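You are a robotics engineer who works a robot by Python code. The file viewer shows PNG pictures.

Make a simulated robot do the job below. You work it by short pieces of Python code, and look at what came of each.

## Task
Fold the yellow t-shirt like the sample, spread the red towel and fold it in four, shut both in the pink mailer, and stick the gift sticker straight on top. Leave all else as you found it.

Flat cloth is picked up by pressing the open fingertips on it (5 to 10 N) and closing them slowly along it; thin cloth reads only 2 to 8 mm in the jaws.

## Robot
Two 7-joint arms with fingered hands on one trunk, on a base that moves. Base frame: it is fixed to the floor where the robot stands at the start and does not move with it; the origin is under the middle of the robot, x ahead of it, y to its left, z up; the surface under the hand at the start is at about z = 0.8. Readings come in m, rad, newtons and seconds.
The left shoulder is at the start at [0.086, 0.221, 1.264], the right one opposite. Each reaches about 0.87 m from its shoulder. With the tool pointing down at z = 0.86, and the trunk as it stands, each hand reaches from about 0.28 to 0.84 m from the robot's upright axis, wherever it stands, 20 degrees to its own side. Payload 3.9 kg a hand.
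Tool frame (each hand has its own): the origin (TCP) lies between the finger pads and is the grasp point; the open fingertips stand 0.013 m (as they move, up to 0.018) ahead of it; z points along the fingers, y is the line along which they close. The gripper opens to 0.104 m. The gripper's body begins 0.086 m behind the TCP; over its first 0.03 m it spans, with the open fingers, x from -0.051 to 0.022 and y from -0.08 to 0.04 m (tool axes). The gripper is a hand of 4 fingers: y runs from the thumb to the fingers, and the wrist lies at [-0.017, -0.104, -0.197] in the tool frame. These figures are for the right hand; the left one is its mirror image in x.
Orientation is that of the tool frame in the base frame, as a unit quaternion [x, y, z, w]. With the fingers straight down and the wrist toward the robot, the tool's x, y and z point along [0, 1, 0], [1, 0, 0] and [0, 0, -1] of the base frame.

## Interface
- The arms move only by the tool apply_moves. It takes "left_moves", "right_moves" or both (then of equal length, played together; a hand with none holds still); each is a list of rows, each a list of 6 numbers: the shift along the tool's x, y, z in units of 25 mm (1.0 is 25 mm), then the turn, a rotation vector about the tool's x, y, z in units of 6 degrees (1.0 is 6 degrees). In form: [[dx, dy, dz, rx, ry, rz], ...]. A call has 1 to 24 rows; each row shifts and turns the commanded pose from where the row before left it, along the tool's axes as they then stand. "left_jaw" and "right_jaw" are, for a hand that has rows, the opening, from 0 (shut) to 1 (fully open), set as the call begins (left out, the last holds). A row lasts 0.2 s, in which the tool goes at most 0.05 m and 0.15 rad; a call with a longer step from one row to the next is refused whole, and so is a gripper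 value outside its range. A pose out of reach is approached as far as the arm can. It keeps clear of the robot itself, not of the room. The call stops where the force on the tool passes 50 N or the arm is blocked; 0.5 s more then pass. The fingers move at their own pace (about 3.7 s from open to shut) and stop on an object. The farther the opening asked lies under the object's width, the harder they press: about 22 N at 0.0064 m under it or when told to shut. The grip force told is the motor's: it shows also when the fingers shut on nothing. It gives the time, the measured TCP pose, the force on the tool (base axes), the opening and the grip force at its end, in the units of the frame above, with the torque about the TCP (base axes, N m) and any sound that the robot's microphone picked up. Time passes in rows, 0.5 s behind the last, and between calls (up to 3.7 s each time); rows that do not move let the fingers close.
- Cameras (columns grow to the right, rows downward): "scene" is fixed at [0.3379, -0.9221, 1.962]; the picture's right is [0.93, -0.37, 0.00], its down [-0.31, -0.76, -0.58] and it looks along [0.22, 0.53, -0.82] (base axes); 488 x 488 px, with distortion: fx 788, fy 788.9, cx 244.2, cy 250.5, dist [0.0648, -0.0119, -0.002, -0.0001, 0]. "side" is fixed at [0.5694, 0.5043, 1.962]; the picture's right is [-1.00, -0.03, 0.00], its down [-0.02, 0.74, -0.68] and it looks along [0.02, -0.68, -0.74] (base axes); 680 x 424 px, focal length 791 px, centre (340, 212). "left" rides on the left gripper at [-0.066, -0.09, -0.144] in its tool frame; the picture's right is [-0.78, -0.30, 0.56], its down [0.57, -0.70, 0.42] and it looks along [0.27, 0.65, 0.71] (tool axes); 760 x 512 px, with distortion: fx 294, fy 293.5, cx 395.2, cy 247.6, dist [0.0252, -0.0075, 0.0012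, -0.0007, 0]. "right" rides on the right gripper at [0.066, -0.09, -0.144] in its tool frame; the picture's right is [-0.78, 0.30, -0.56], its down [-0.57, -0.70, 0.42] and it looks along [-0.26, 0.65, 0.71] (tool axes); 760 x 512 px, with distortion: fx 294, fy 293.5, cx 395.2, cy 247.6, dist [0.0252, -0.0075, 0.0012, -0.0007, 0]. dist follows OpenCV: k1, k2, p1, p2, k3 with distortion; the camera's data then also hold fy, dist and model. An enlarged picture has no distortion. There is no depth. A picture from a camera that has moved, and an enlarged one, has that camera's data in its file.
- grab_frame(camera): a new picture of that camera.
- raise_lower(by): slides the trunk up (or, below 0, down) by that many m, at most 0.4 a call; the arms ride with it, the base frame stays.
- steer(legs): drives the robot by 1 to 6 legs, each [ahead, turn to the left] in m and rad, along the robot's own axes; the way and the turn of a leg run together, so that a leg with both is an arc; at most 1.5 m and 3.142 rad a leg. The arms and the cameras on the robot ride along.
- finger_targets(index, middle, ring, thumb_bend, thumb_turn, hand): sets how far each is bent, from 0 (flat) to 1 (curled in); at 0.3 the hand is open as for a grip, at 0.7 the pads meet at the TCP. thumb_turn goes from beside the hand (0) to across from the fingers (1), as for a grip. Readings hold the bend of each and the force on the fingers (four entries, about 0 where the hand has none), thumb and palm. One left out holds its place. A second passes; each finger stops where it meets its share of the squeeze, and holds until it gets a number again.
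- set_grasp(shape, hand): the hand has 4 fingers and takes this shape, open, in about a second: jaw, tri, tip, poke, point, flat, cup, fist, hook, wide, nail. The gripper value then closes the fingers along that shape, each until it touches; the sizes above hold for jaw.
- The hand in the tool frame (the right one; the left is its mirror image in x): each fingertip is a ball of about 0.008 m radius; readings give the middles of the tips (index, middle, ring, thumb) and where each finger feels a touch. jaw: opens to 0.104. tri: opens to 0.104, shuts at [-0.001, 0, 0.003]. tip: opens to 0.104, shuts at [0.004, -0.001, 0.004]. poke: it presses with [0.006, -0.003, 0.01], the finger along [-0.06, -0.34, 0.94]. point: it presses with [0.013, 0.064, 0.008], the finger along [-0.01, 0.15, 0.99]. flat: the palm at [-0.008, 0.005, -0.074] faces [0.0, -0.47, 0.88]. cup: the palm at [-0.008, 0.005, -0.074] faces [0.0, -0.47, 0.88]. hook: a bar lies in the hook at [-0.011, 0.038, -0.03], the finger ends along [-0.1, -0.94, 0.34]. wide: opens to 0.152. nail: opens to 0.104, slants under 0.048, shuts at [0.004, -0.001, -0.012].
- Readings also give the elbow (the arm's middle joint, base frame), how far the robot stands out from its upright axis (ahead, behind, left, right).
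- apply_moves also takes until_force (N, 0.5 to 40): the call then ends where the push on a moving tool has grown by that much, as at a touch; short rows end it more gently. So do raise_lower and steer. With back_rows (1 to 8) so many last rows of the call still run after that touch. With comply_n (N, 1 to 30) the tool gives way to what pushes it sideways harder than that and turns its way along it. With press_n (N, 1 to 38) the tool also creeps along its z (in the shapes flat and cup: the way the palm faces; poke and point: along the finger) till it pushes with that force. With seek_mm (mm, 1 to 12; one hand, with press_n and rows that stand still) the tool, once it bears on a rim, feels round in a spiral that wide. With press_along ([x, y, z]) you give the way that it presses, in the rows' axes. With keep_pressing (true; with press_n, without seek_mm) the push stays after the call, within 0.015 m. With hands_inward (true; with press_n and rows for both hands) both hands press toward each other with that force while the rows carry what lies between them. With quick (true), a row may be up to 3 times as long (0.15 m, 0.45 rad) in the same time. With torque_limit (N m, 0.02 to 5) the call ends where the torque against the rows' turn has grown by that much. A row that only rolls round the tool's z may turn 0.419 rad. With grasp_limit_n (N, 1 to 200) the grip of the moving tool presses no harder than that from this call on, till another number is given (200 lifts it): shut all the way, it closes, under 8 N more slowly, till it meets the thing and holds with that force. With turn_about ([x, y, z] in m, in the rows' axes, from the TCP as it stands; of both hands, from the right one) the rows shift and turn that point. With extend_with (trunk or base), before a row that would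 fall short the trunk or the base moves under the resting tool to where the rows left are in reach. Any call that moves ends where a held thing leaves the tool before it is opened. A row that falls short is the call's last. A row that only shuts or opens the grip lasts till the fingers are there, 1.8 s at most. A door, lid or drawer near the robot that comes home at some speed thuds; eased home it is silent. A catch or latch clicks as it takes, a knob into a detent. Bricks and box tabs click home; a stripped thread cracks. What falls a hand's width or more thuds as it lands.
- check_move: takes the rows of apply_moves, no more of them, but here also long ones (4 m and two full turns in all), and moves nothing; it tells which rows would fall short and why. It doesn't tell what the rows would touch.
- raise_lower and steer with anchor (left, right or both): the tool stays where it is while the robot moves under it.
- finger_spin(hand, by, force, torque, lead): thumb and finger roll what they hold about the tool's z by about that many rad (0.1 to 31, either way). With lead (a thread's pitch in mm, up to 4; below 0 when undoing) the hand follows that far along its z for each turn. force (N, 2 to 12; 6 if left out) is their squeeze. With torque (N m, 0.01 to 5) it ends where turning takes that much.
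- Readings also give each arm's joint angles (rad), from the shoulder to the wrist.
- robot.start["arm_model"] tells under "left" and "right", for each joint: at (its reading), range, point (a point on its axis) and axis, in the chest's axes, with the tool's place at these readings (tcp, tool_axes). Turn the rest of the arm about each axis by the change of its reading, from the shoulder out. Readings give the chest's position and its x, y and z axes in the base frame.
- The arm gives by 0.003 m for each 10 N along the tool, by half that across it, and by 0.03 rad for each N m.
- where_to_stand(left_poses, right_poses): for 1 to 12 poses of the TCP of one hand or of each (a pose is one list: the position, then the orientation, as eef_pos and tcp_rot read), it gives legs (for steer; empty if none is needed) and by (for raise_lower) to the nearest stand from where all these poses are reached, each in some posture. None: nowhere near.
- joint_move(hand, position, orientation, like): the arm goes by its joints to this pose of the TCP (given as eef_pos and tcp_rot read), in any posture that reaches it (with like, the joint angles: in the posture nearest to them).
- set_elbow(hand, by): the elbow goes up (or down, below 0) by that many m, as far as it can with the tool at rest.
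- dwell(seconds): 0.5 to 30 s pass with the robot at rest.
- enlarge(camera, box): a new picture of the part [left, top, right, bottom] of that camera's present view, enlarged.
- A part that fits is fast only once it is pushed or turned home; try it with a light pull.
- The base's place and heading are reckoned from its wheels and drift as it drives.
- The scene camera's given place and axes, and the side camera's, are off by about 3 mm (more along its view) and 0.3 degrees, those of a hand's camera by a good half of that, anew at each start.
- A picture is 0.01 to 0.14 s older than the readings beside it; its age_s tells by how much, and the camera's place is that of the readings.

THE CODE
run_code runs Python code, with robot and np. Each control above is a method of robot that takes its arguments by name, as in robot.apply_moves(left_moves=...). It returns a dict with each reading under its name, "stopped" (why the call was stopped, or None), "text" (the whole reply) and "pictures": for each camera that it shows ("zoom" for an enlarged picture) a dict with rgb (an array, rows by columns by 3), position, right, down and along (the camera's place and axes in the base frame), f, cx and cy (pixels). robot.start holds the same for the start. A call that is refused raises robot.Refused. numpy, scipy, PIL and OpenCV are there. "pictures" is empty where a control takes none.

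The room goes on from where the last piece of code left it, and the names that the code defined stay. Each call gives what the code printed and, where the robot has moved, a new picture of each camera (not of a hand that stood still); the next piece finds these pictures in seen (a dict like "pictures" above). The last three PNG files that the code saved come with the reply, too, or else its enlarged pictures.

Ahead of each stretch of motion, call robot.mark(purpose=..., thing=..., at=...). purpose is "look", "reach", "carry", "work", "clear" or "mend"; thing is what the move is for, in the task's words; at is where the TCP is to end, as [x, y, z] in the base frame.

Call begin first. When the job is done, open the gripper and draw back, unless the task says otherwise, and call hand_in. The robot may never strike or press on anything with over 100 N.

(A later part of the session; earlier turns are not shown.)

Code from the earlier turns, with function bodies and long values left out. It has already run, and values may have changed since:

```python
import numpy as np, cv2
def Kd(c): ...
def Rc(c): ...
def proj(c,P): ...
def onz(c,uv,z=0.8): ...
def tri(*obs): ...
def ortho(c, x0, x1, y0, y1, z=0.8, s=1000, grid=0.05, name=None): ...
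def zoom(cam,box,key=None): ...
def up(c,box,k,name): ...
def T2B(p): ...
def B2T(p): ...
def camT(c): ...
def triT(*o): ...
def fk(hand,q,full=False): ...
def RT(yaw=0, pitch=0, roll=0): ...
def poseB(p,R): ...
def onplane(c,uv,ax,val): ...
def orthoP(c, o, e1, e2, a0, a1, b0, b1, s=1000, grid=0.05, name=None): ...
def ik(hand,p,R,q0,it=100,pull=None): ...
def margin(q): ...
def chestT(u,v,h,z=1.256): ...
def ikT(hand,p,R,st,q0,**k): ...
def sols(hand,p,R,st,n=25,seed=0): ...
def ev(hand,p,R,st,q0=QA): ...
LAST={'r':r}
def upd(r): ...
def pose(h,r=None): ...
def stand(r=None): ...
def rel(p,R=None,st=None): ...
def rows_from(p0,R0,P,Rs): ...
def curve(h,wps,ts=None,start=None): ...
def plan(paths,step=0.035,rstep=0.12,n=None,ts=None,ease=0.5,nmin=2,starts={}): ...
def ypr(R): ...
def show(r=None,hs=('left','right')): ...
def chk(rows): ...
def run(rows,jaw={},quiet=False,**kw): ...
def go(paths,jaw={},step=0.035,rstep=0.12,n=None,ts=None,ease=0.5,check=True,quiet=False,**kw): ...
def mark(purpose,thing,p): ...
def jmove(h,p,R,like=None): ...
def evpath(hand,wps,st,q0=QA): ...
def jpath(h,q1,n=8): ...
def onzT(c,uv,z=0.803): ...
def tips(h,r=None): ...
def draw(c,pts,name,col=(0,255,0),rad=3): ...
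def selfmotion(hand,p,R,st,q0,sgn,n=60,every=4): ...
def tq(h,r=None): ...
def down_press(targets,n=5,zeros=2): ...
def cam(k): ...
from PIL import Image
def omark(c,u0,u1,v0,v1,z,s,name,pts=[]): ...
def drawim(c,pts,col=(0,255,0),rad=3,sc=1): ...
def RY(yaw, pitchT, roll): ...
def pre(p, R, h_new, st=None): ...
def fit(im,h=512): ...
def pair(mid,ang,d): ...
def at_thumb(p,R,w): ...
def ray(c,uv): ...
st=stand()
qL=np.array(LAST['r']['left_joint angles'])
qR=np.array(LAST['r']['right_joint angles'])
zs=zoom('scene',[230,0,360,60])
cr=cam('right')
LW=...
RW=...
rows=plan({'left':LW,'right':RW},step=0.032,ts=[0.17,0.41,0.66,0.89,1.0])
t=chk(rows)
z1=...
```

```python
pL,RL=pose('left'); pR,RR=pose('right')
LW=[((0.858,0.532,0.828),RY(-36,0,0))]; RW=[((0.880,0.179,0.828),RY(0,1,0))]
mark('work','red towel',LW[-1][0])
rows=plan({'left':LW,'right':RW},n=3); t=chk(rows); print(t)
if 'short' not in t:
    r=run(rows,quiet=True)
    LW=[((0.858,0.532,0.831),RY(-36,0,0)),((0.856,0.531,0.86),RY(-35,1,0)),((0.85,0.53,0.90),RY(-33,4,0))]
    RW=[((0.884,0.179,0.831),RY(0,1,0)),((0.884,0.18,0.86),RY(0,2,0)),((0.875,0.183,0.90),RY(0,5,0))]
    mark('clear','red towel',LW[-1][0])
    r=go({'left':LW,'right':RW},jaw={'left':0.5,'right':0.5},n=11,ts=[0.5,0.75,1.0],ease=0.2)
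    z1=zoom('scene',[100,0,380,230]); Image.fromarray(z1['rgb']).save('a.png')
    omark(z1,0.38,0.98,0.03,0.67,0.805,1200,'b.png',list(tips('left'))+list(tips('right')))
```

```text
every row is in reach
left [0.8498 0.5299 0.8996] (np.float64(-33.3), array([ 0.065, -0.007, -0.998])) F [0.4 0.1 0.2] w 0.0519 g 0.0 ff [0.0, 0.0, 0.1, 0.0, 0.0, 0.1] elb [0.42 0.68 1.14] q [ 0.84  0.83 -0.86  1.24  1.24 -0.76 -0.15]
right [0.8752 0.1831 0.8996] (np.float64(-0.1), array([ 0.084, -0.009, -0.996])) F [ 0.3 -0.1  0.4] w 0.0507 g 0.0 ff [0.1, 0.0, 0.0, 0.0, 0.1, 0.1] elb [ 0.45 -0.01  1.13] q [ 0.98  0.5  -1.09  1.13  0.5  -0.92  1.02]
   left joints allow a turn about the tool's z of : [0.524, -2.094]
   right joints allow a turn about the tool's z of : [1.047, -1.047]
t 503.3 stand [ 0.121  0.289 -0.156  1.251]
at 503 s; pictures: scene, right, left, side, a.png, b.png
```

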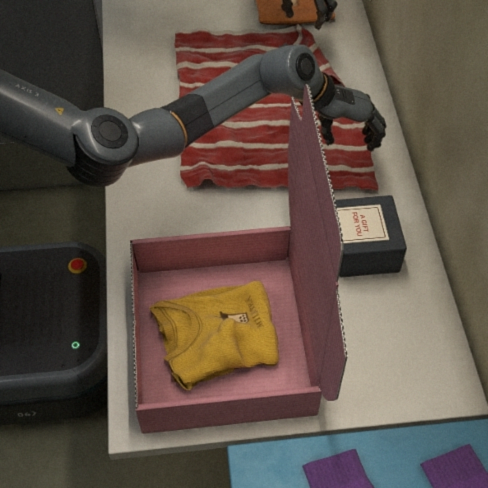

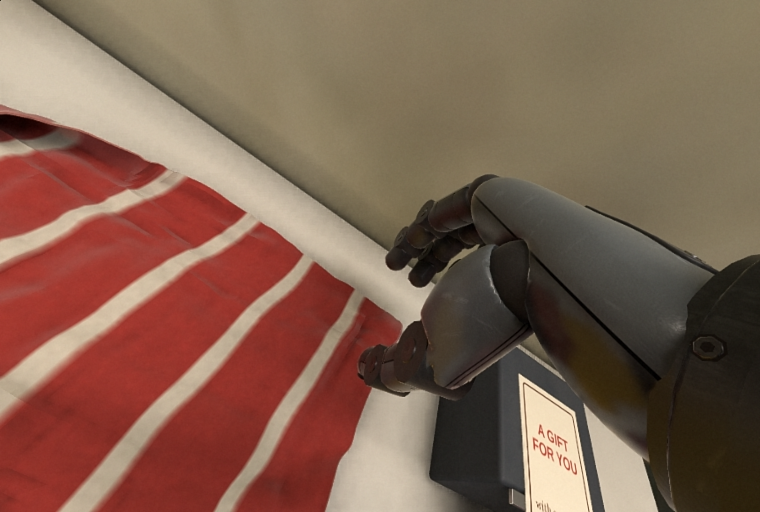

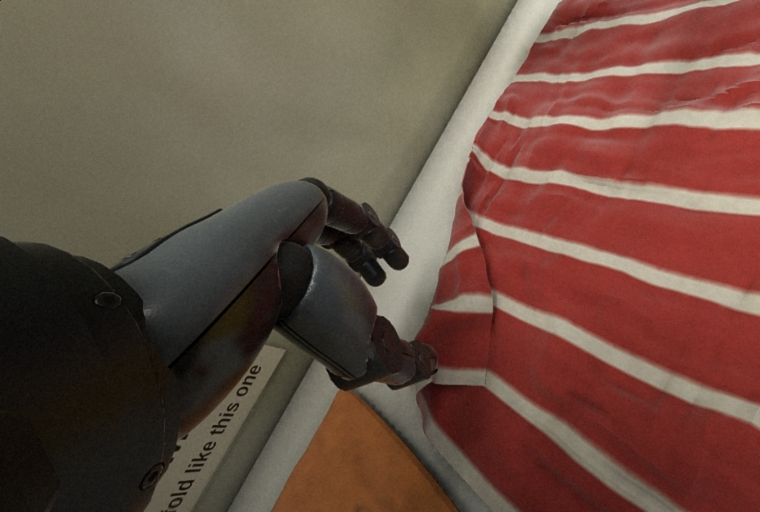

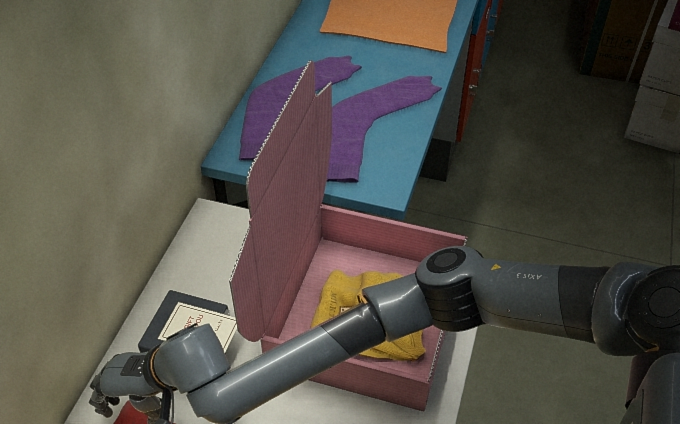

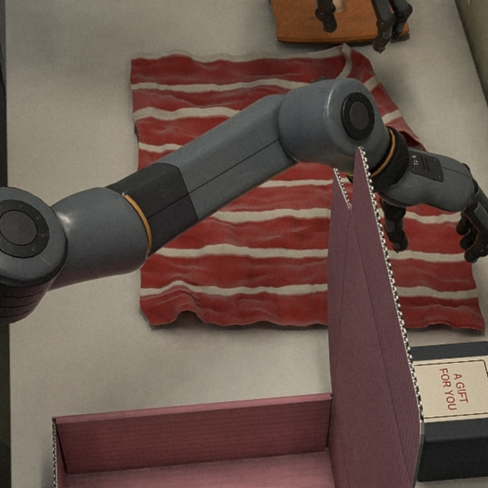

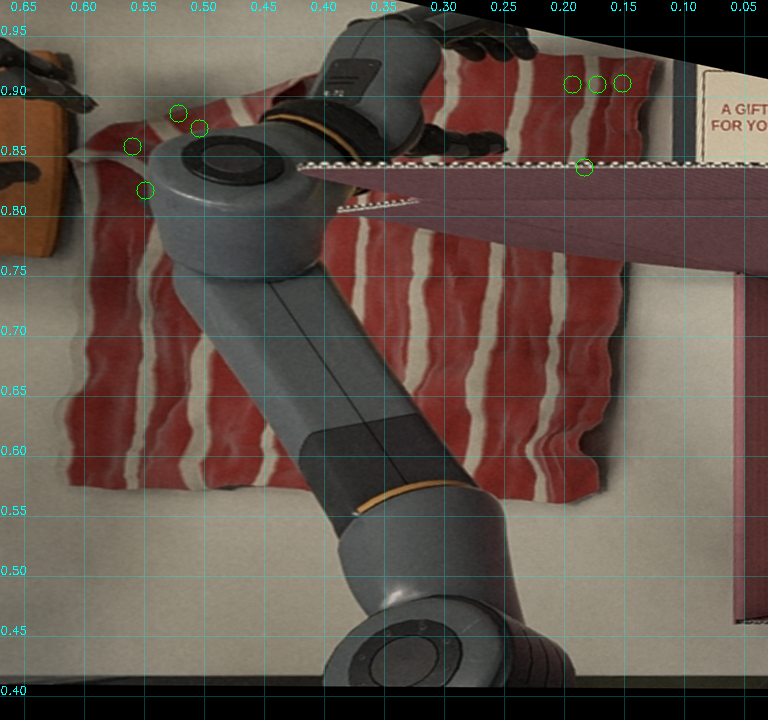

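```python
zl=zoom('left',[380,130,580,450]); Image.fromarray(np.clip(zl['rgb']*1.5,0,255).astype('uint8')).save('a.png')
zs=zoom('scene',[270,5,360,95]); Image.fromarray(np.clip(zs['rgb']*1.4,0,255).astype('uint8')).save('b.png')
zr=zoom('right',[0,80,440,440]); Image.fromarray(np.clip(zr['rgb']*1.3,0,255).astype('uint8')).save('c.png')
```

```text
at 503 s; pictures: a.png, b.png, c.png
```

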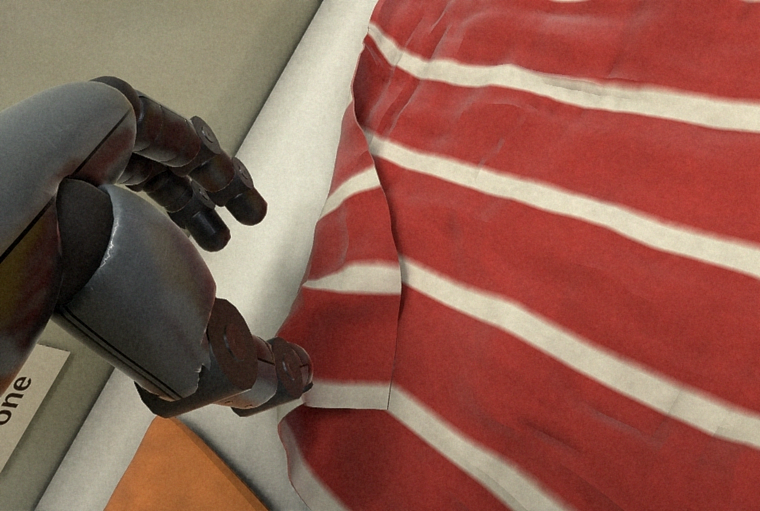

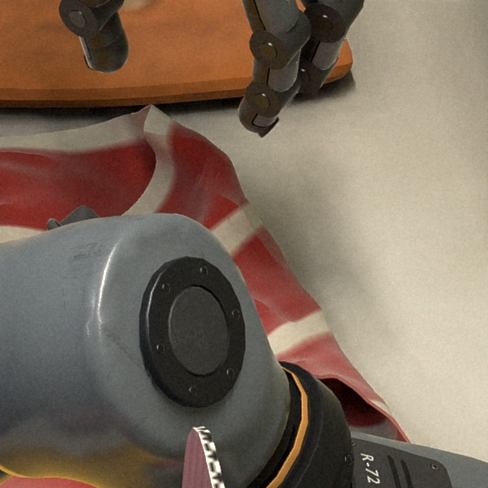

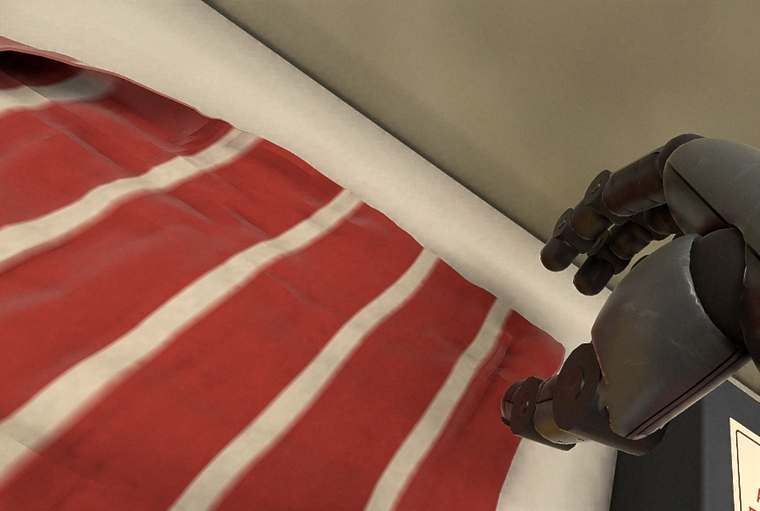

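```python
print('loop',triT((zl,(298,402)),(zs,(152,108))))
print('s2 fold',triT((zl,(305,285)),(zs,(249,208))))
print('s3 fold',triT((zl,(322,212)),(zs,(324,320))))
for nm,uv in [('B',(387,409)),('mid',(396,340)),('s2',(401,280)),('s3',(378,178)),('s3.5',(352,85))]:
    print(nm,[onzT(zl,uv,z).round(3) for z in (0.805,0.815,0.825,0.835)])
print('s4 hem',triT((zl,(368,28)),(zr,(100,70))))
for nm,uv in [('A',(564,346)),('s8',(508,303)),('s7',(430,253)),('s6',(352,195)),('s5',(247,134)),('side',(520,443)),('side2',(498,508))]:
    print(nm,[onzT(zr,uv,z).round(3) for z in (0.803,0.81,0.82)])
zs2=zoom('scene',[330,150,400,205]); Image.fromarray(np.clip(zs2['rgb']*1.4,0,255).astype('uint8')).save('b.png')
```

```text
loop (array([0.8422, 0.5648, 0.843 ]), [0.0004, 0.0004])
s2 fold (array([0.8758, 0.5182, 0.8297]), [0.0018, 0.0018])
s3 fold (array([0.9014, 0.4739, 0.8102]), [0.0038, 0.0038])
B [array([[0.823, 0.55 , 0.805]]), array([[0.819, 0.549, 0.815]]), array([[0.815, 0.548, 0.825]]), array([[0.811, 0.547, 0.835]])]
mid [array([[0.833, 0.52 , 0.805]]), array([[0.829, 0.521, 0.815]]), array([[0.824, 0.521, 0.825]]), array([[0.82 , 0.521, 0.835]])]
s2 [array([[0.845, 0.492, 0.805]]), array([[0.84 , 0.494, 0.815]]), array([[0.835, 0.495, 0.825]]), array([[0.83 , 0.497, 0.835]])]
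s3 [array([[0.886, 0.442, 0.805]]), array([[0.879, 0.446, 0.815]]), array([[0.872, 0.45 , 0.825]]), array([[0.865, 0.453, 0.835]])]
s3.5 [array([[0.94 , 0.382, 0.805]]), array([[0.93 , 0.388, 0.815]]), array([[0.921, 0.394, 0.825]]), array([[0.912, 0.4  , 0.835]])]
s4 hem (array([0.8925, 0.3805, 0.8597]), [0.0053, 0.0053])
A [array([[0.938, 0.118, 0.803]]), array([[0.933, 0.122, 0.81 ]]), array([[0.926, 0.128, 0.82 ]])]
s8 [array([[0.942, 0.17 , 0.803]]), array([[0.937, 0.173, 0.81 ]]), array([[0.93 , 0.176, 0.82 ]])]
s7 [array([[0.941, 0.233, 0.803]]), array([[0.936, 0.234, 0.81 ]]), array([[0.929, 0.235, 0.82 ]])]
s6 [array([[0.945, 0.292, 0.803]]), array([[0.94 , 0.291, 0.81 ]]), array([[0.932, 0.289, 0.82 ]])]
s5 [array([[0.94 , 0.355, 0.803]]), array([[0.935, 0.352, 0.81 ]]), array([[0.927, 0.348, 0.82 ]])]
side [array([[0.863, 0.13 , 0.803]]), array([[0.861, 0.133, 0.81 ]]), array([[0.857, 0.138, 0.82 ]])]
side2 [array([[0.829, 0.131, 0.803]]), array([[0.827, 0.134, 0.81 ]]), array([[0.825, 0.14 , 0.82 ]])]
at 503 s; pictures: b.png
```

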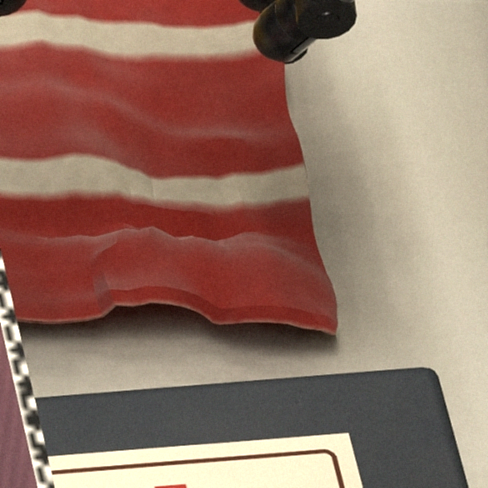

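```python
mark('reach','red towel',(0.897,0.165,0.83))
r=upd(robot.raise_lower(by=-0.11,anchor='both')); show(r)
zl0=zl
Rl=RY(5,22,0)
LW=[(at_thumb((0.795,0.528,0.86),RY(-12,14,0),0.045),RY(-12,14,0)),(at_thumb((0.785,0.518,0.826),Rl,0.045),Rl)]
RW=[((0.889,0.172,0.865),RY(-6,3,0)),((0.8965,0.165,0.834),RY(-10,2,0))]
r=go({'left':LW,'right':RW},jaw={'left':0.43,'right':0.44},step=0.025,quiet=True)
if r is not None:
    show(r); print(tips('left').round(3),tips('right').round(3))
    zl=zoom('left',[280,130,560,420]); Image.fromarray(np.clip(zl['rgb']*1.5,0,255).astype('uint8')).save('a.png')
    zs=zoom('scene',[270,5,360,95]); Image.fromarray(np.clip(zs['rgb']*1.4,0,255).astype('uint8')).save('b.png')
    zr=zoom('right',[240,180,520,420]); Image.fromarray(np.clip(zr['rgb']*1.3,0,255).astype('uint8')).save('c.png')
```

```text
left [0.8502 0.5303 0.9004] (np.float64(-33.3), array([ 0.067, -0.008, -0.998])) F [0.4 0.  0.1] w 0.0519 g 0.1 ff [0.0, 0.0, 0.0, 0.0, 0.0, 0.1] elb [0.42 0.7  1.08] q [ 0.94  0.96 -0.81  1.39  1.3  -0.93 -0.06]
right [0.8741 0.1835 0.9002] (np.float64(-0.2), array([ 0.083, -0.006, -0.996])) F [0.4 0.  0.4] w 0.0507 g 0.1 ff [0.0, 0.0, 0.0, 0.0, 0.0, 0.1] elb [ 0.47 -0.03  1.06] q [ 1.09  0.61 -1.01  1.33  0.63 -1.12  0.97]
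t 505.6 stand [ 0.121  0.289 -0.156  1.143]
left [0.8116 0.5209 0.8417] (np.float64(5.5), array([ 0.378,  0.006, -0.926])) F [0.2 0.2 0.4] w 0.0448 g 0.2 ff [0.0, 0.0, 0.1, 0.0, 0.1, 0.0] elb [0.34 0.7  0.97] q [ 0.44  0.82 -0.69  1.71  0.03 -0.88  1.15]
right [0.8982 0.1657 0.8342] (np.float64(-9.7), array([ 0.041,  0.004, -0.999])) F [ 0.3 -0.2  0.4] w 0.0458 g 0.0 ff [0.0, 0.0, 0.0, 0.1, 0.1, 0.0] elb [0.47 0.01 1.04] q [ 1.08  0.47 -1.04  1.03  0.58 -1.04  1.05]
   left joints allow a turn about the tool's z of : [0.873, -2.793]
   right joints allow a turn about the tool's z of : [0.698, -1.047]
t 507.6 stand [ 0.121  0.289 -0.156  1.143]
[[0.842 0.514 0.85 ]
 [0.84  0.534 0.849]
 [0.782 0.55  0.888]
 [0.784 0.518 0.827]] [[0.93  0.17  0.831]
 [0.928 0.15  0.832]
 [0.924 0.129 0.834]
 [0.868 0.171 0.83 ]]
at 508 s; pictures: scene, right, left, side, a.png, b.png, c.png
```

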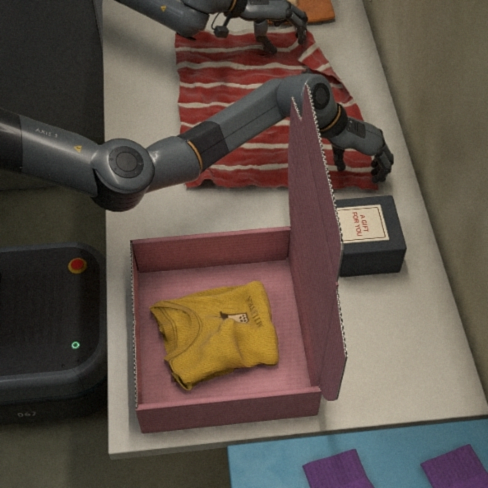

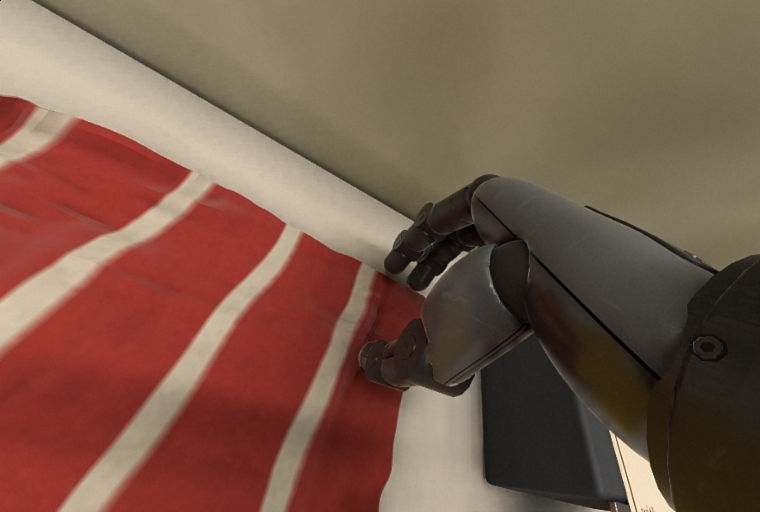

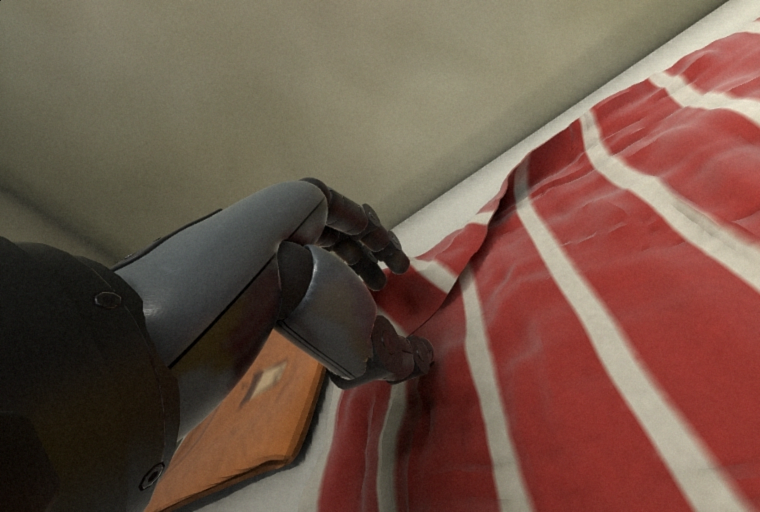

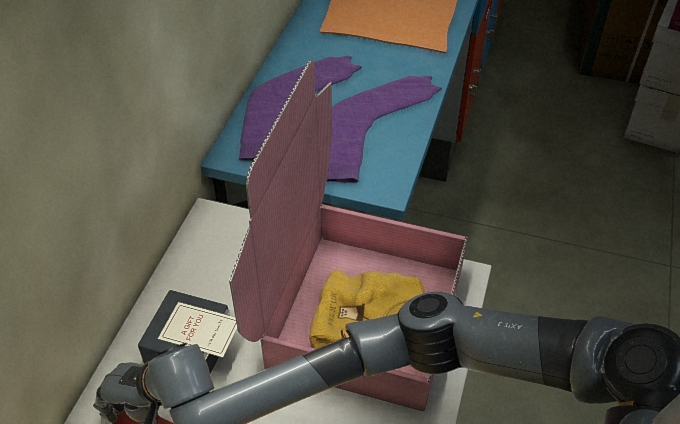

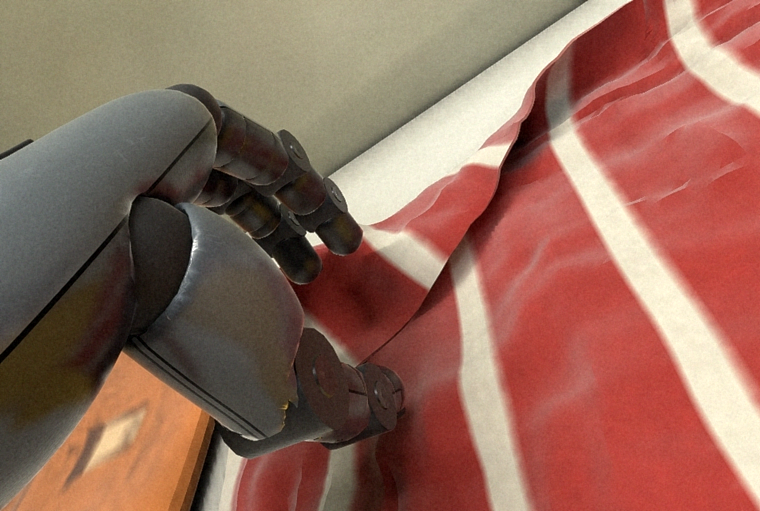

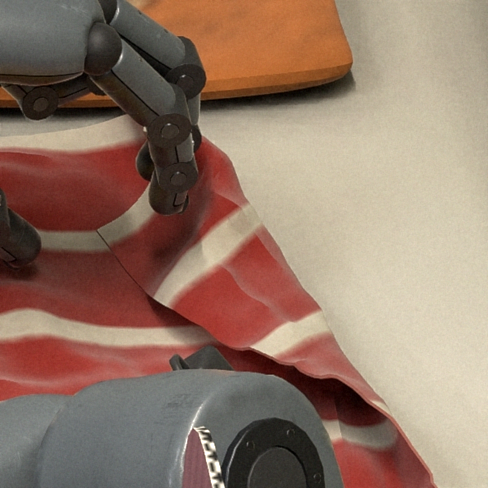

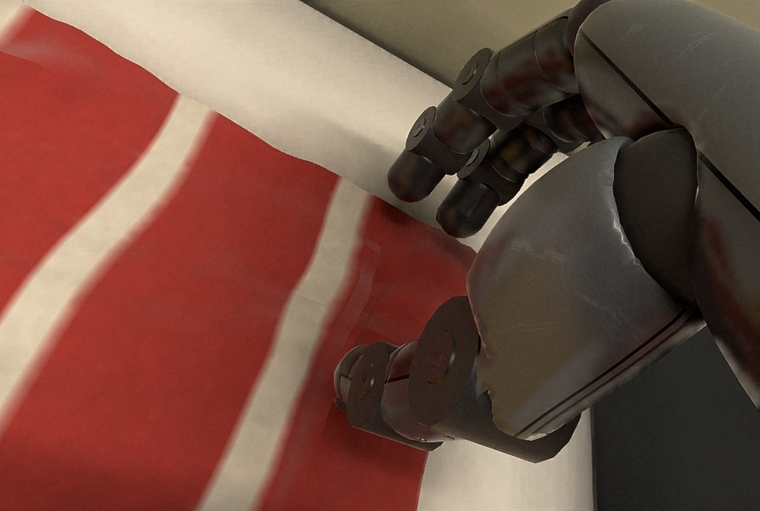

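```python
print('B',triT((zl0,(387,409)),(zs,(97,231))))
print('s2',triT((zl0,(401,279)),(zl,(437,277))),triT((zl0,(401,279)),(zs,(160,303))))
print('s2 near',triT((zl0,(401,295)),(zl,(429,290))))
print('s3',triT((zl0,(378,178)),(zl,(505,155))),triT((zl0,(378,178)),(zs,(262,353))))
print('B inner',triT((zl0,(389,385)),(zl,(357,364))))
print([onzT(zr,uv,0.804).round(3) for uv in [(197,103),(355,184),(420,220),(470,247),(428,455)]])
```

```text
B (array([0.8228, 0.5503, 0.7963]), [0.0034, 0.0034])
s2 (array([0.8394, 0.4944, 0.8141]), [0.0014, 0.0014]) (array([0.8392, 0.492 , 0.8083]), [0.0037, 0.0037])
s2 near (array([0.8378, 0.5006, 0.811 ]), [0.0006, 0.0006])
s3 (array([0.8716, 0.4498, 0.8255]), [0.0001, 0.0001]) (array([0.8716, 0.4473, 0.8195]), [0.0036, 0.0036])
B inner (array([0.8265, 0.541 , 0.8043]), [0.0008, 0.0008])
[array([[0.941, 0.233, 0.804]]), array([[0.94 , 0.173, 0.804]]), array([[0.939, 0.145, 0.804]]), array([[0.938, 0.121, 0.804]]), array([[0.862, 0.13 , 0.804]])]
at 508 s; pictures: none, as the robot has not moved
```

```python
Ra=RY(18,29,0); Rb=RY(12,30,0)
LW=[(at_thumb((0.808,0.478,0.822),RY(13,26,0),0.04),RY(13,26,0)),(at_thumb((0.838,0.456,0.8145),Ra,0.035),Ra),(at_thumb((0.869,0.478,0.8145),Ra,0.035),Ra),(at_thumb((0.851,0.516,0.821),Rb,0.035),Rb)]
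RW=[((0.8995,0.166,0.824),RY(-10,2,0))]
mark('reach','red towel',LW[-1][0])
rows=plan({'left':LW,'right':RW},n=17,ts={'left':[0.24,0.44,0.70,1.0],'right':[1.0]},ease=0.15); t=chk(rows); print(t)
if 'short' not in t:
    r=run(rows,jaw={'left':0.34}); print(tips('left').round(3),tips('right').round(3))
    zl=zoom('left',[280,170,560,420]); Image.fromarray(np.clip(zl['rgb']*1.5,0,255).astype('uint8')).save('a.png')
    zs=zoom('scene',[270,5,360,95]); Image.fromarray(np.clip(zs['rgb']*1.4,0,255).astype('uint8')).save('b.png')
```

```text
every row is in reach
left [0.8693 0.5212 0.8373] (np.float64(14.1), array([ 0.502, -0.005, -0.865])) F [0.3 0.4 0.4] w 0.0336 g 0.1 ff [0.0, 0.0, 0.1, 0.0, 0.0, 0.0] elb [0.36 0.66 0.95] q [ 0.52  0.65 -0.68  1.42 -0.23 -0.75  1.36]
right [0.8989 0.1653 0.8236] (np.float64(-10.0), array([ 0.033,  0.   , -0.999])) F [ 0.2 -0.4  0.4] w 0.0458 g 0.1 ff [0.0, 0.1, 0.0, 0.1, 0.1, 0.0] elb [0.47 0.02 1.04] q [ 1.08  0.44 -1.05  0.98  0.58 -1.03  1.05]
   left joints allow a turn about the tool's z of : [2.269, -2.269]
   right joints allow a turn about the tool's z of : [0.698, -0.873]
t 511.4 stand [ 0.121  0.289 -0.156  1.142]
[[0.895 0.518 0.847]
 [0.891 0.537 0.845]
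 [0.831 0.549 0.877]
 [0.849 0.516 0.822]] [[0.931 0.169 0.82 ]
 [0.928 0.15  0.821]
 [0.925 0.129 0.824]
 [0.868 0.17  0.819]]
at 512 s; pictures: scene, right, left, side, a.png, b.png
```

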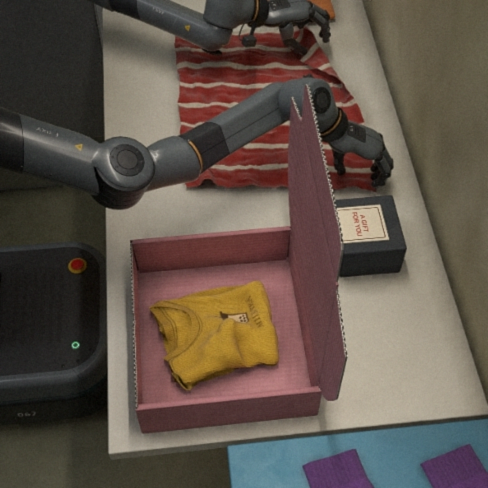

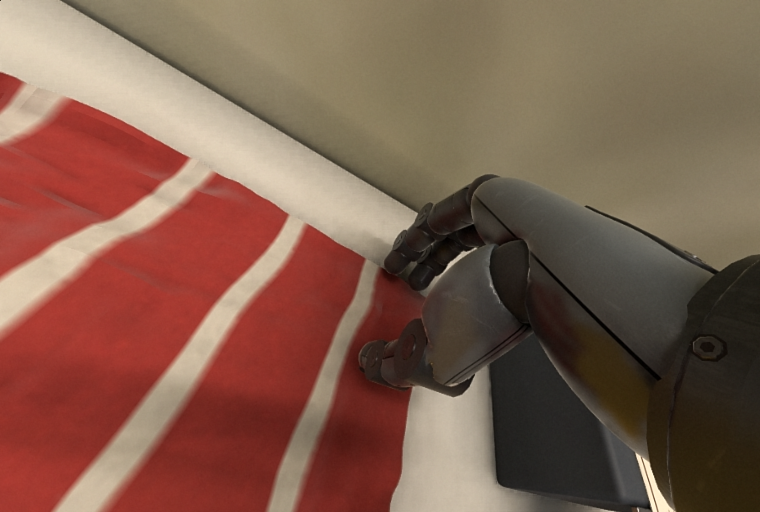

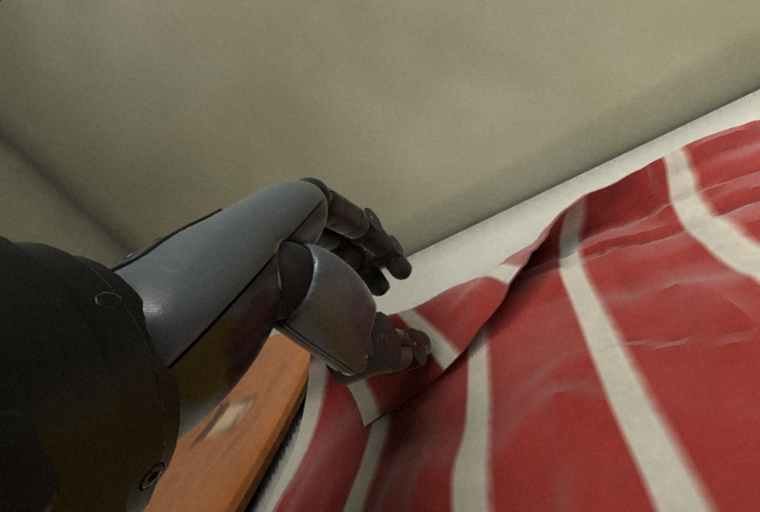

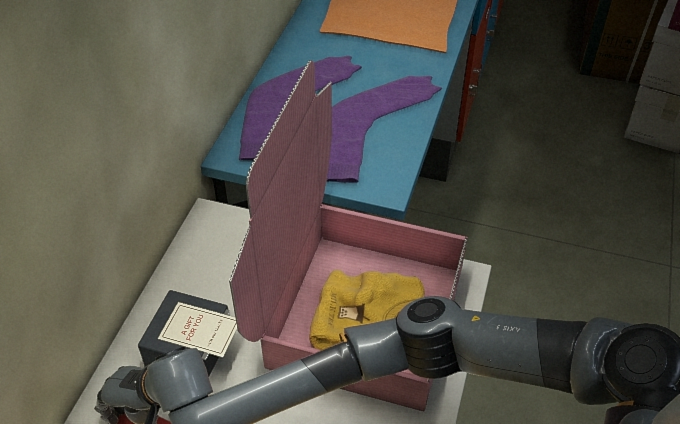

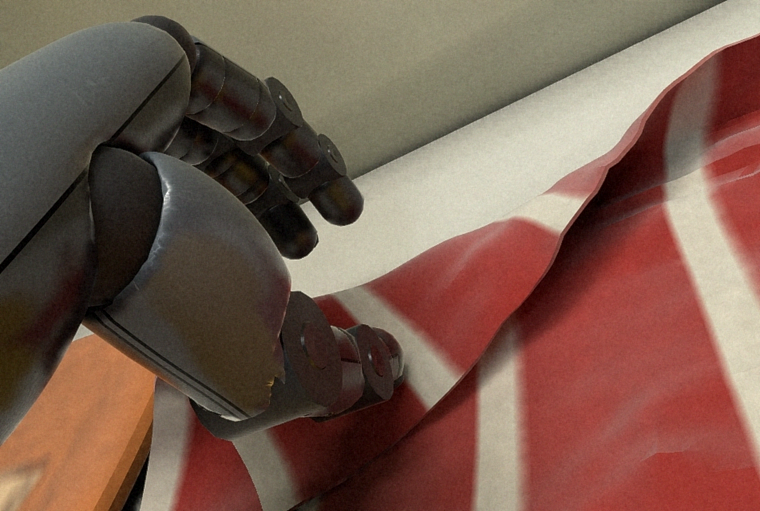

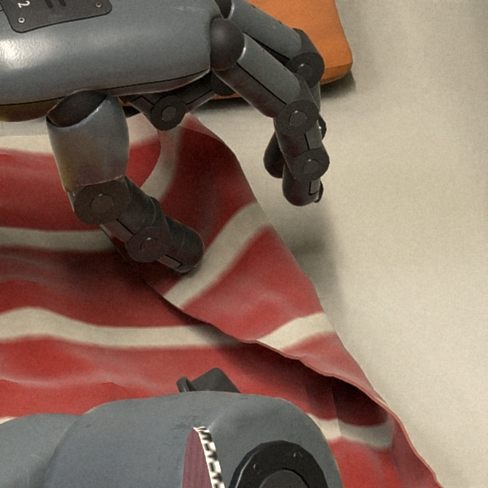

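```python
Ra=RY(22,27,0)
LW=[(at_thumb((0.842,0.497,0.838),RY(15,29,0),0.034),RY(15,29,0)),(at_thumb((0.838,0.448,0.828),Ra,0.034),Ra),(at_thumb((0.848,0.432,0.8125),Ra,0.034),Ra),(at_thumb((0.861,0.441,0.8115),Ra,0.034),Ra),(at_thumb((0.884,0.459,0.8115),Ra,0.034),Ra)]
mark('mend','red towel',LW[-1][0])
r=go({'left':LW},n=16,ts=[0.17,0.42,0.60,0.76,1.0],ease=0.15,quiet=True); show(r,('left',)); print(tips('left').round(3))
zl=zoom('left',[280,170,560,420]); Image.fromarray(np.clip(zl['rgb']*1.5,0,255).astype('uint8')).save('a.png')
zs=zoom('scene',[270,15,360,105]); Image.fromarray(np.clip(zs['rgb']*1.4,0,255).astype('uint8')).save('b.png')
```

```text
left [0.9025 0.4679 0.8264] (np.float64(24.1), array([ 0.447,  0.005, -0.894])) F [ 0.3 -0.2  0.4] w 0.0336 g 0.0 ff [0.0, 0.0, 0.1, 0.1, 0.1, 0.1] elb [0.41 0.59 0.96] q [ 0.7   0.45 -0.74  1.18 -0.23 -0.9   1.47]
   left joints allow a turn about the tool's z of : [1.222, -1.222]
t 515.4 stand [ 0.121  0.289 -0.156  1.142]
[[0.929 0.47  0.834]
 [0.922 0.487 0.831]
 [0.863 0.493 0.867]
 [0.883 0.458 0.813]]
at 515 s; pictures: scene, left, side, a.png, b.png
```

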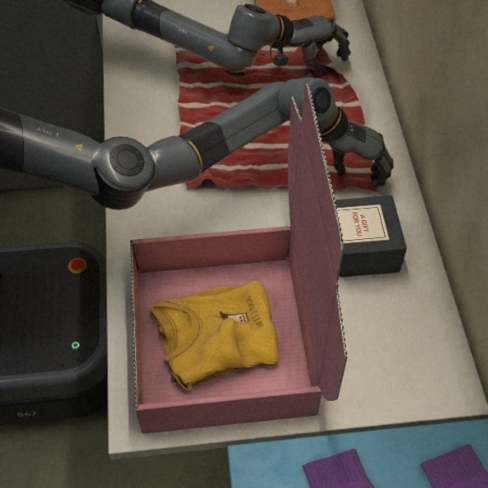

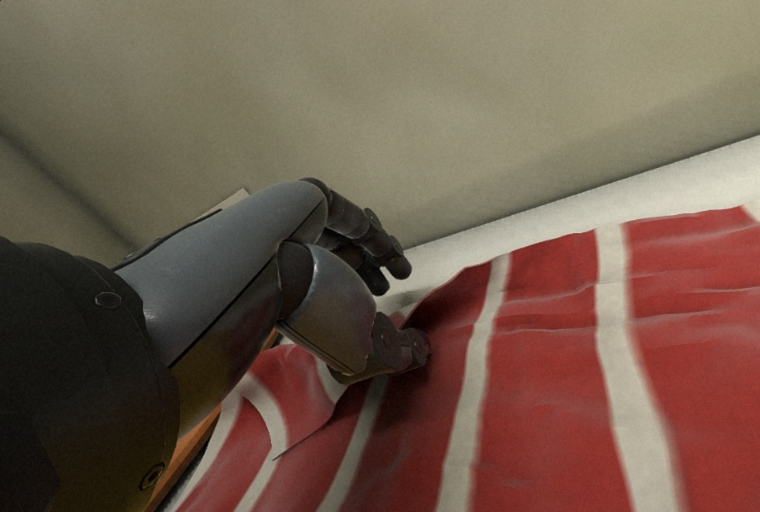

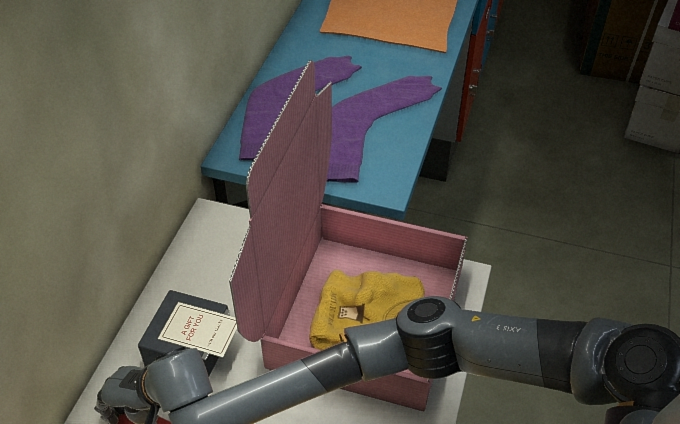

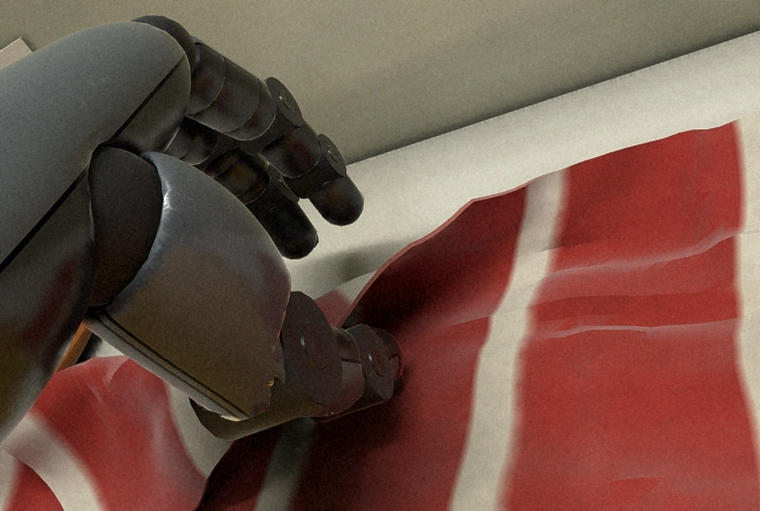

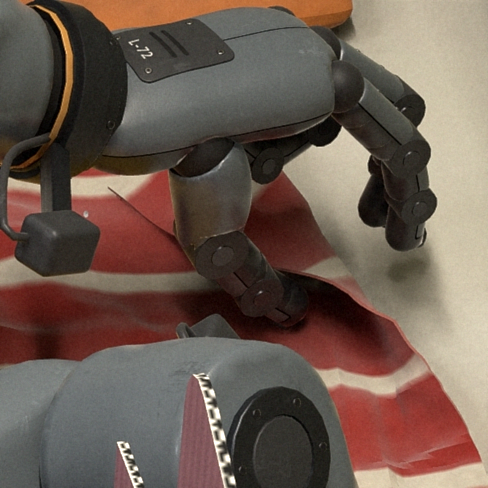

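```python
cl=cam('left')
print('B',triT((cl,(273,460)),(zs,(108,187))))
print('hem thumb',triT((zl,(345,318)),(zs,(285,272))), 'apex',triT((zl,(472,200)),(zs,(395,322))))
for nm,uv in [('B',(273,460)),('mid',(305,440)),('s2',(333,412)),('s2b',(345,390))]:
    print(nm,[onzT(cl,uv,z).round(3) for z in (0.805,0.815,0.825)])
print([onzT(zs,uv,0.808).round(3) for uv in [(108,187),(150,222),(175,240)]])
```

```text
B (array([0.814 , 0.491 , 0.8405]), [0.0005, 0.0005])
hem thumb (array([0.8778, 0.4508, 0.8317]), [0.0036, 0.0036]) apex (array([0.9166, 0.4225, 0.8282]), [0.0038, 0.0038])
B [array([[0.826, 0.539, 0.805]]), array([[0.823, 0.525, 0.815]]), array([[0.819, 0.512, 0.825]])]
mid [array([[0.837, 0.521, 0.805]]), array([[0.832, 0.509, 0.815]]), array([[0.828, 0.497, 0.825]])]
s2 [array([[0.851, 0.509, 0.805]]), array([[0.846, 0.498, 0.815]]), array([[0.841, 0.487, 0.825]])]
s2b [array([[0.864, 0.507, 0.805]]), array([[0.858, 0.496, 0.815]]), array([[0.851, 0.485, 0.825]])]
[array([[0.821, 0.529, 0.808]]), array([[0.834, 0.506, 0.808]]), array([[0.843, 0.495, 0.808]])]
at 515 s; pictures: none, as the robot has not moved
```

```python
Ra=RY(24,26,0); Rb=RY(22,24,0)
LW=[(at_thumb((0.897,0.485,0.8125),Ra,0.034),Ra),(at_thumb((0.897,0.535,0.814),Rb,0.034),Rb)]
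mark('work','red towel',LW[-1][0])
r=go({'left':LW},n=8,ease=0.2,quiet=True); show(r,('left',)); print(tips('left').round(3))
zl=zoom('left',[240,170,560,460]); Image.fromarray(np.clip(zl['rgb']*1.5,0,255).astype('uint8')).save('a.png')
zs=zoom('scene',[280,0,370,90]); Image.fromarray(np.clip(zs['rgb']*1.4,0,255).astype('uint8')).save('b.png')
```

```text
left [0.917  0.5443 0.8276] (np.float64(24.0), array([ 0.414, -0.003, -0.91 ])) F [0.5 0.  0.1] w 0.0336 g 0.1 ff [0.1, 0.0, 0.0, 0.1, 0.0, 0.1] elb [0.41 0.62 0.97] q [ 0.7   0.55 -0.67  1.13 -0.08 -0.8   1.34]
   left joints allow a turn about the tool's z of : [0.873, -1.222]
t 517.5 stand [ 0.121  0.289 -0.156  1.142]
[[0.944 0.546 0.834]
 [0.937 0.564 0.832]
 [0.878 0.57  0.869]
 [0.897 0.534 0.815]]
at 518 s; pictures: scene, left, side, a.png, b.png
```

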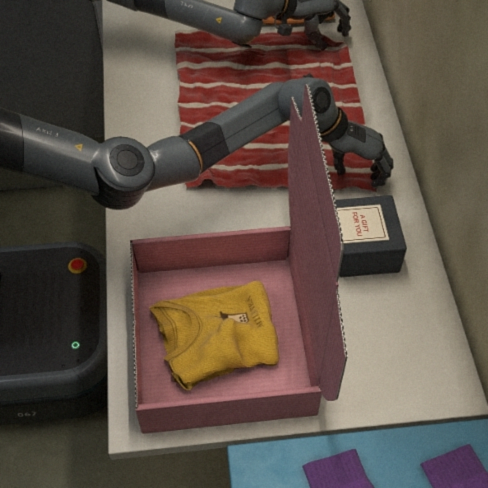

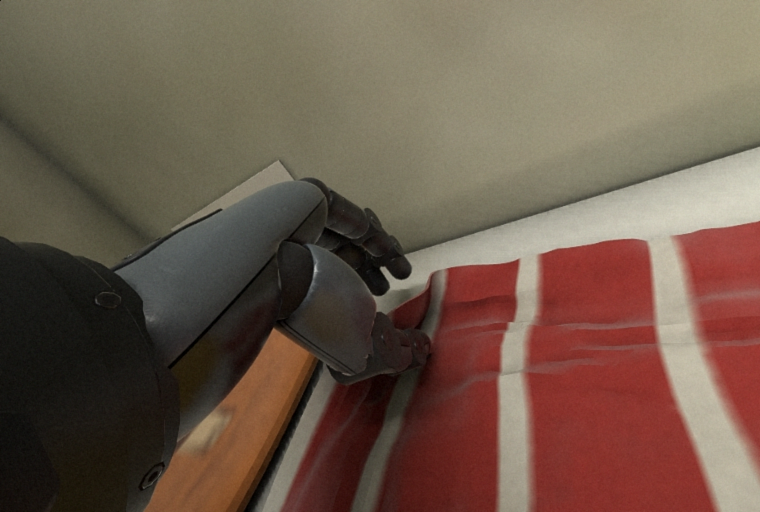

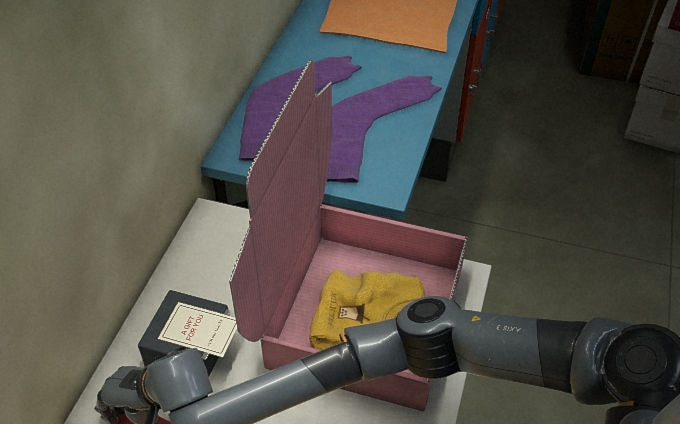

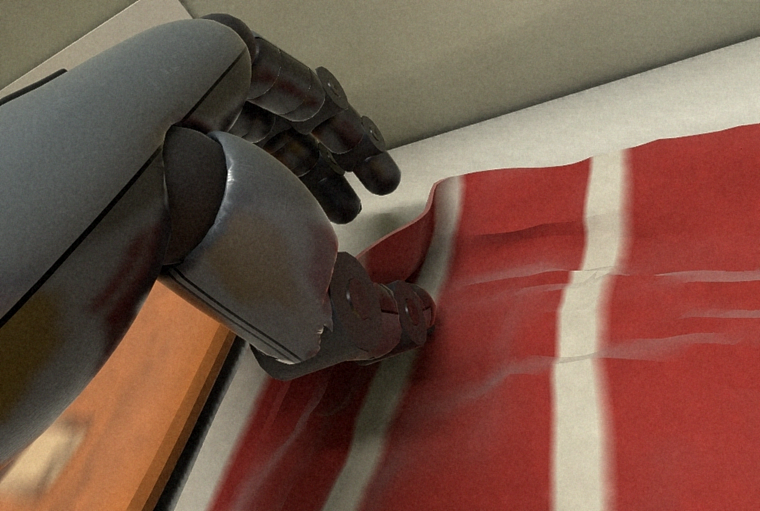

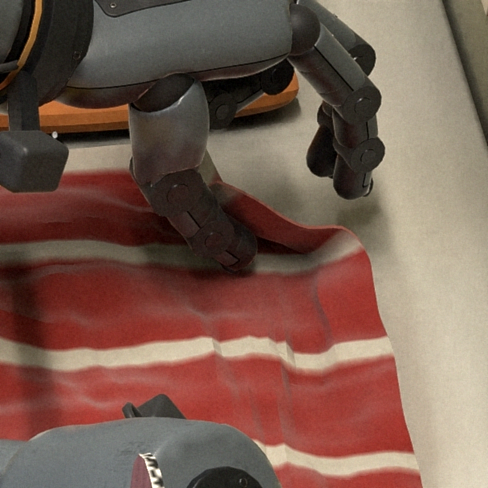

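```python
print('hem s2',triT((zl,(437,181)),(zs,(345,229))))
for uv in [(430,210),(400,230),(358,256)]:
    print(uv,[onzT(zl,uv,z).round(3) for z in (0.81,0.82,0.83)])
for uv in [(305,228),(270,210),(240,190),(215,180),(207,152)]:
    print(uv,[onzT(zs,uv,z).round(3) for z in (0.81,0.82,0.83)])
print(proj(zs,T2B(tips('left'))).round(0))
zs2=zoom('scene',[300,15,355,60]); Image.fromarray(np.clip(zs2['rgb']*2.2,0,255).astype('uint8')).save('b.png')
```

```text
hem s2 (array([0.9363, 0.5211, 0.8278]), [0.0039, 0.0039])
(430, 210) [array([[0.947, 0.538, 0.81 ]]), array([[0.936, 0.531, 0.82 ]]), array([[0.924, 0.524, 0.83 ]])]
(400, 230) [array([[0.939, 0.55 , 0.81 ]]), array([[0.929, 0.542, 0.82 ]]), array([[0.918, 0.534, 0.83 ]])]
(358, 256) [array([[0.93 , 0.567, 0.81 ]]), array([[0.92 , 0.558, 0.82 ]]), array([[0.909, 0.548, 0.83 ]])]
(305, 228) [array([[0.924, 0.538, 0.81 ]]), array([[0.921, 0.527, 0.82 ]]), array([[0.918, 0.515, 0.83 ]])]
(270, 210) [array([[0.912, 0.551, 0.81 ]]), array([[0.909, 0.539, 0.82 ]]), array([[0.906, 0.527, 0.83 ]])]
(240, 190) [array([[0.902, 0.564, 0.81 ]]), array([[0.899, 0.552, 0.82 ]]), array([[0.896, 0.541, 0.83 ]])]
(215, 180) [array([[0.893, 0.571, 0.81 ]]), array([[0.89, 0.56, 0.82]]), array([[0.887, 0.548, 0.83 ]])]
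(207, 152) [array([[0.892, 0.589, 0.81 ]]), array([[0.89 , 0.577, 0.82 ]]), array([[0.887, 0.565, 0.83 ]])]
[[356. 163.]
 [330. 141.]
 [192.  65.]
 [241. 230.]]
at 518 s; pictures: b.png
```

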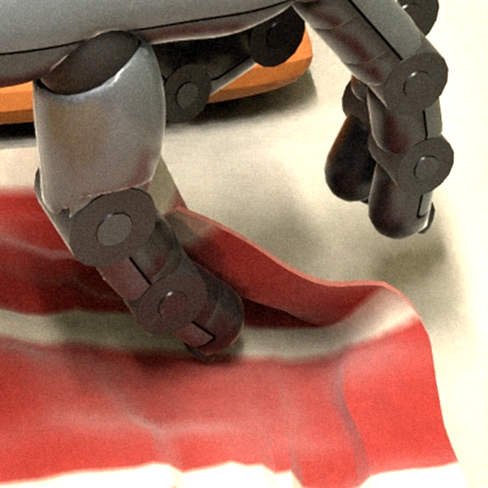

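```python
Ra=RY(16,22,0); Rb=RY(10,18,0)
LW=[(at_thumb((0.908,0.558,0.8135),Ra,0.036),Ra),(at_thumb((0.915,0.582,0.8135),Rb,0.04),Rb),(at_thumb((0.912,0.584,0.836),RY(9,14,0),0.045),RY(9,14,0)),((0.898,0.563,0.838),RY(8,3,0))]
mark('work','red towel',LW[-1][0])
r=go({'left':LW},jaw={'left':0.44},n=14,ts=[0.26,0.5,0.7,1.0],ease=0.2,quiet=True); show(r,('left',)); print(tips('left').round(3))
zl=zoom('left',[240,170,560,460]); Image.fromarray(np.clip(zl['rgb']*1.5,0,255).astype('uint8')).save('a.png')
zs=zoom('scene',[280,0,370,90]); Image.fromarray(np.clip(zs['rgb']*1.4,0,255).astype('uint8')).save('b.png')
```

```text
left [0.8969 0.563  0.8386] (np.float64(8.2), array([ 0.052,  0.002, -0.999])) F [ 0.  -0.1  0.1] w 0.0433 g 0.0 ff [0.0, 0.1, 0.1, 0.0, 0.0, 0.0] elb [0.44 0.64 1.03] q [ 0.9   0.69 -0.78  1.12  0.63 -0.98  0.74]
   left joints allow a turn about the tool's z of : [0.873, -1.047]
t 520.7 stand [ 0.121  0.289 -0.156  1.142]
[[0.928 0.557 0.836]
 [0.927 0.579 0.836]
 [0.883 0.592 0.892]
 [0.867 0.558 0.834]]
at 521 s; pictures: scene, left, side, a.png, b.png
```

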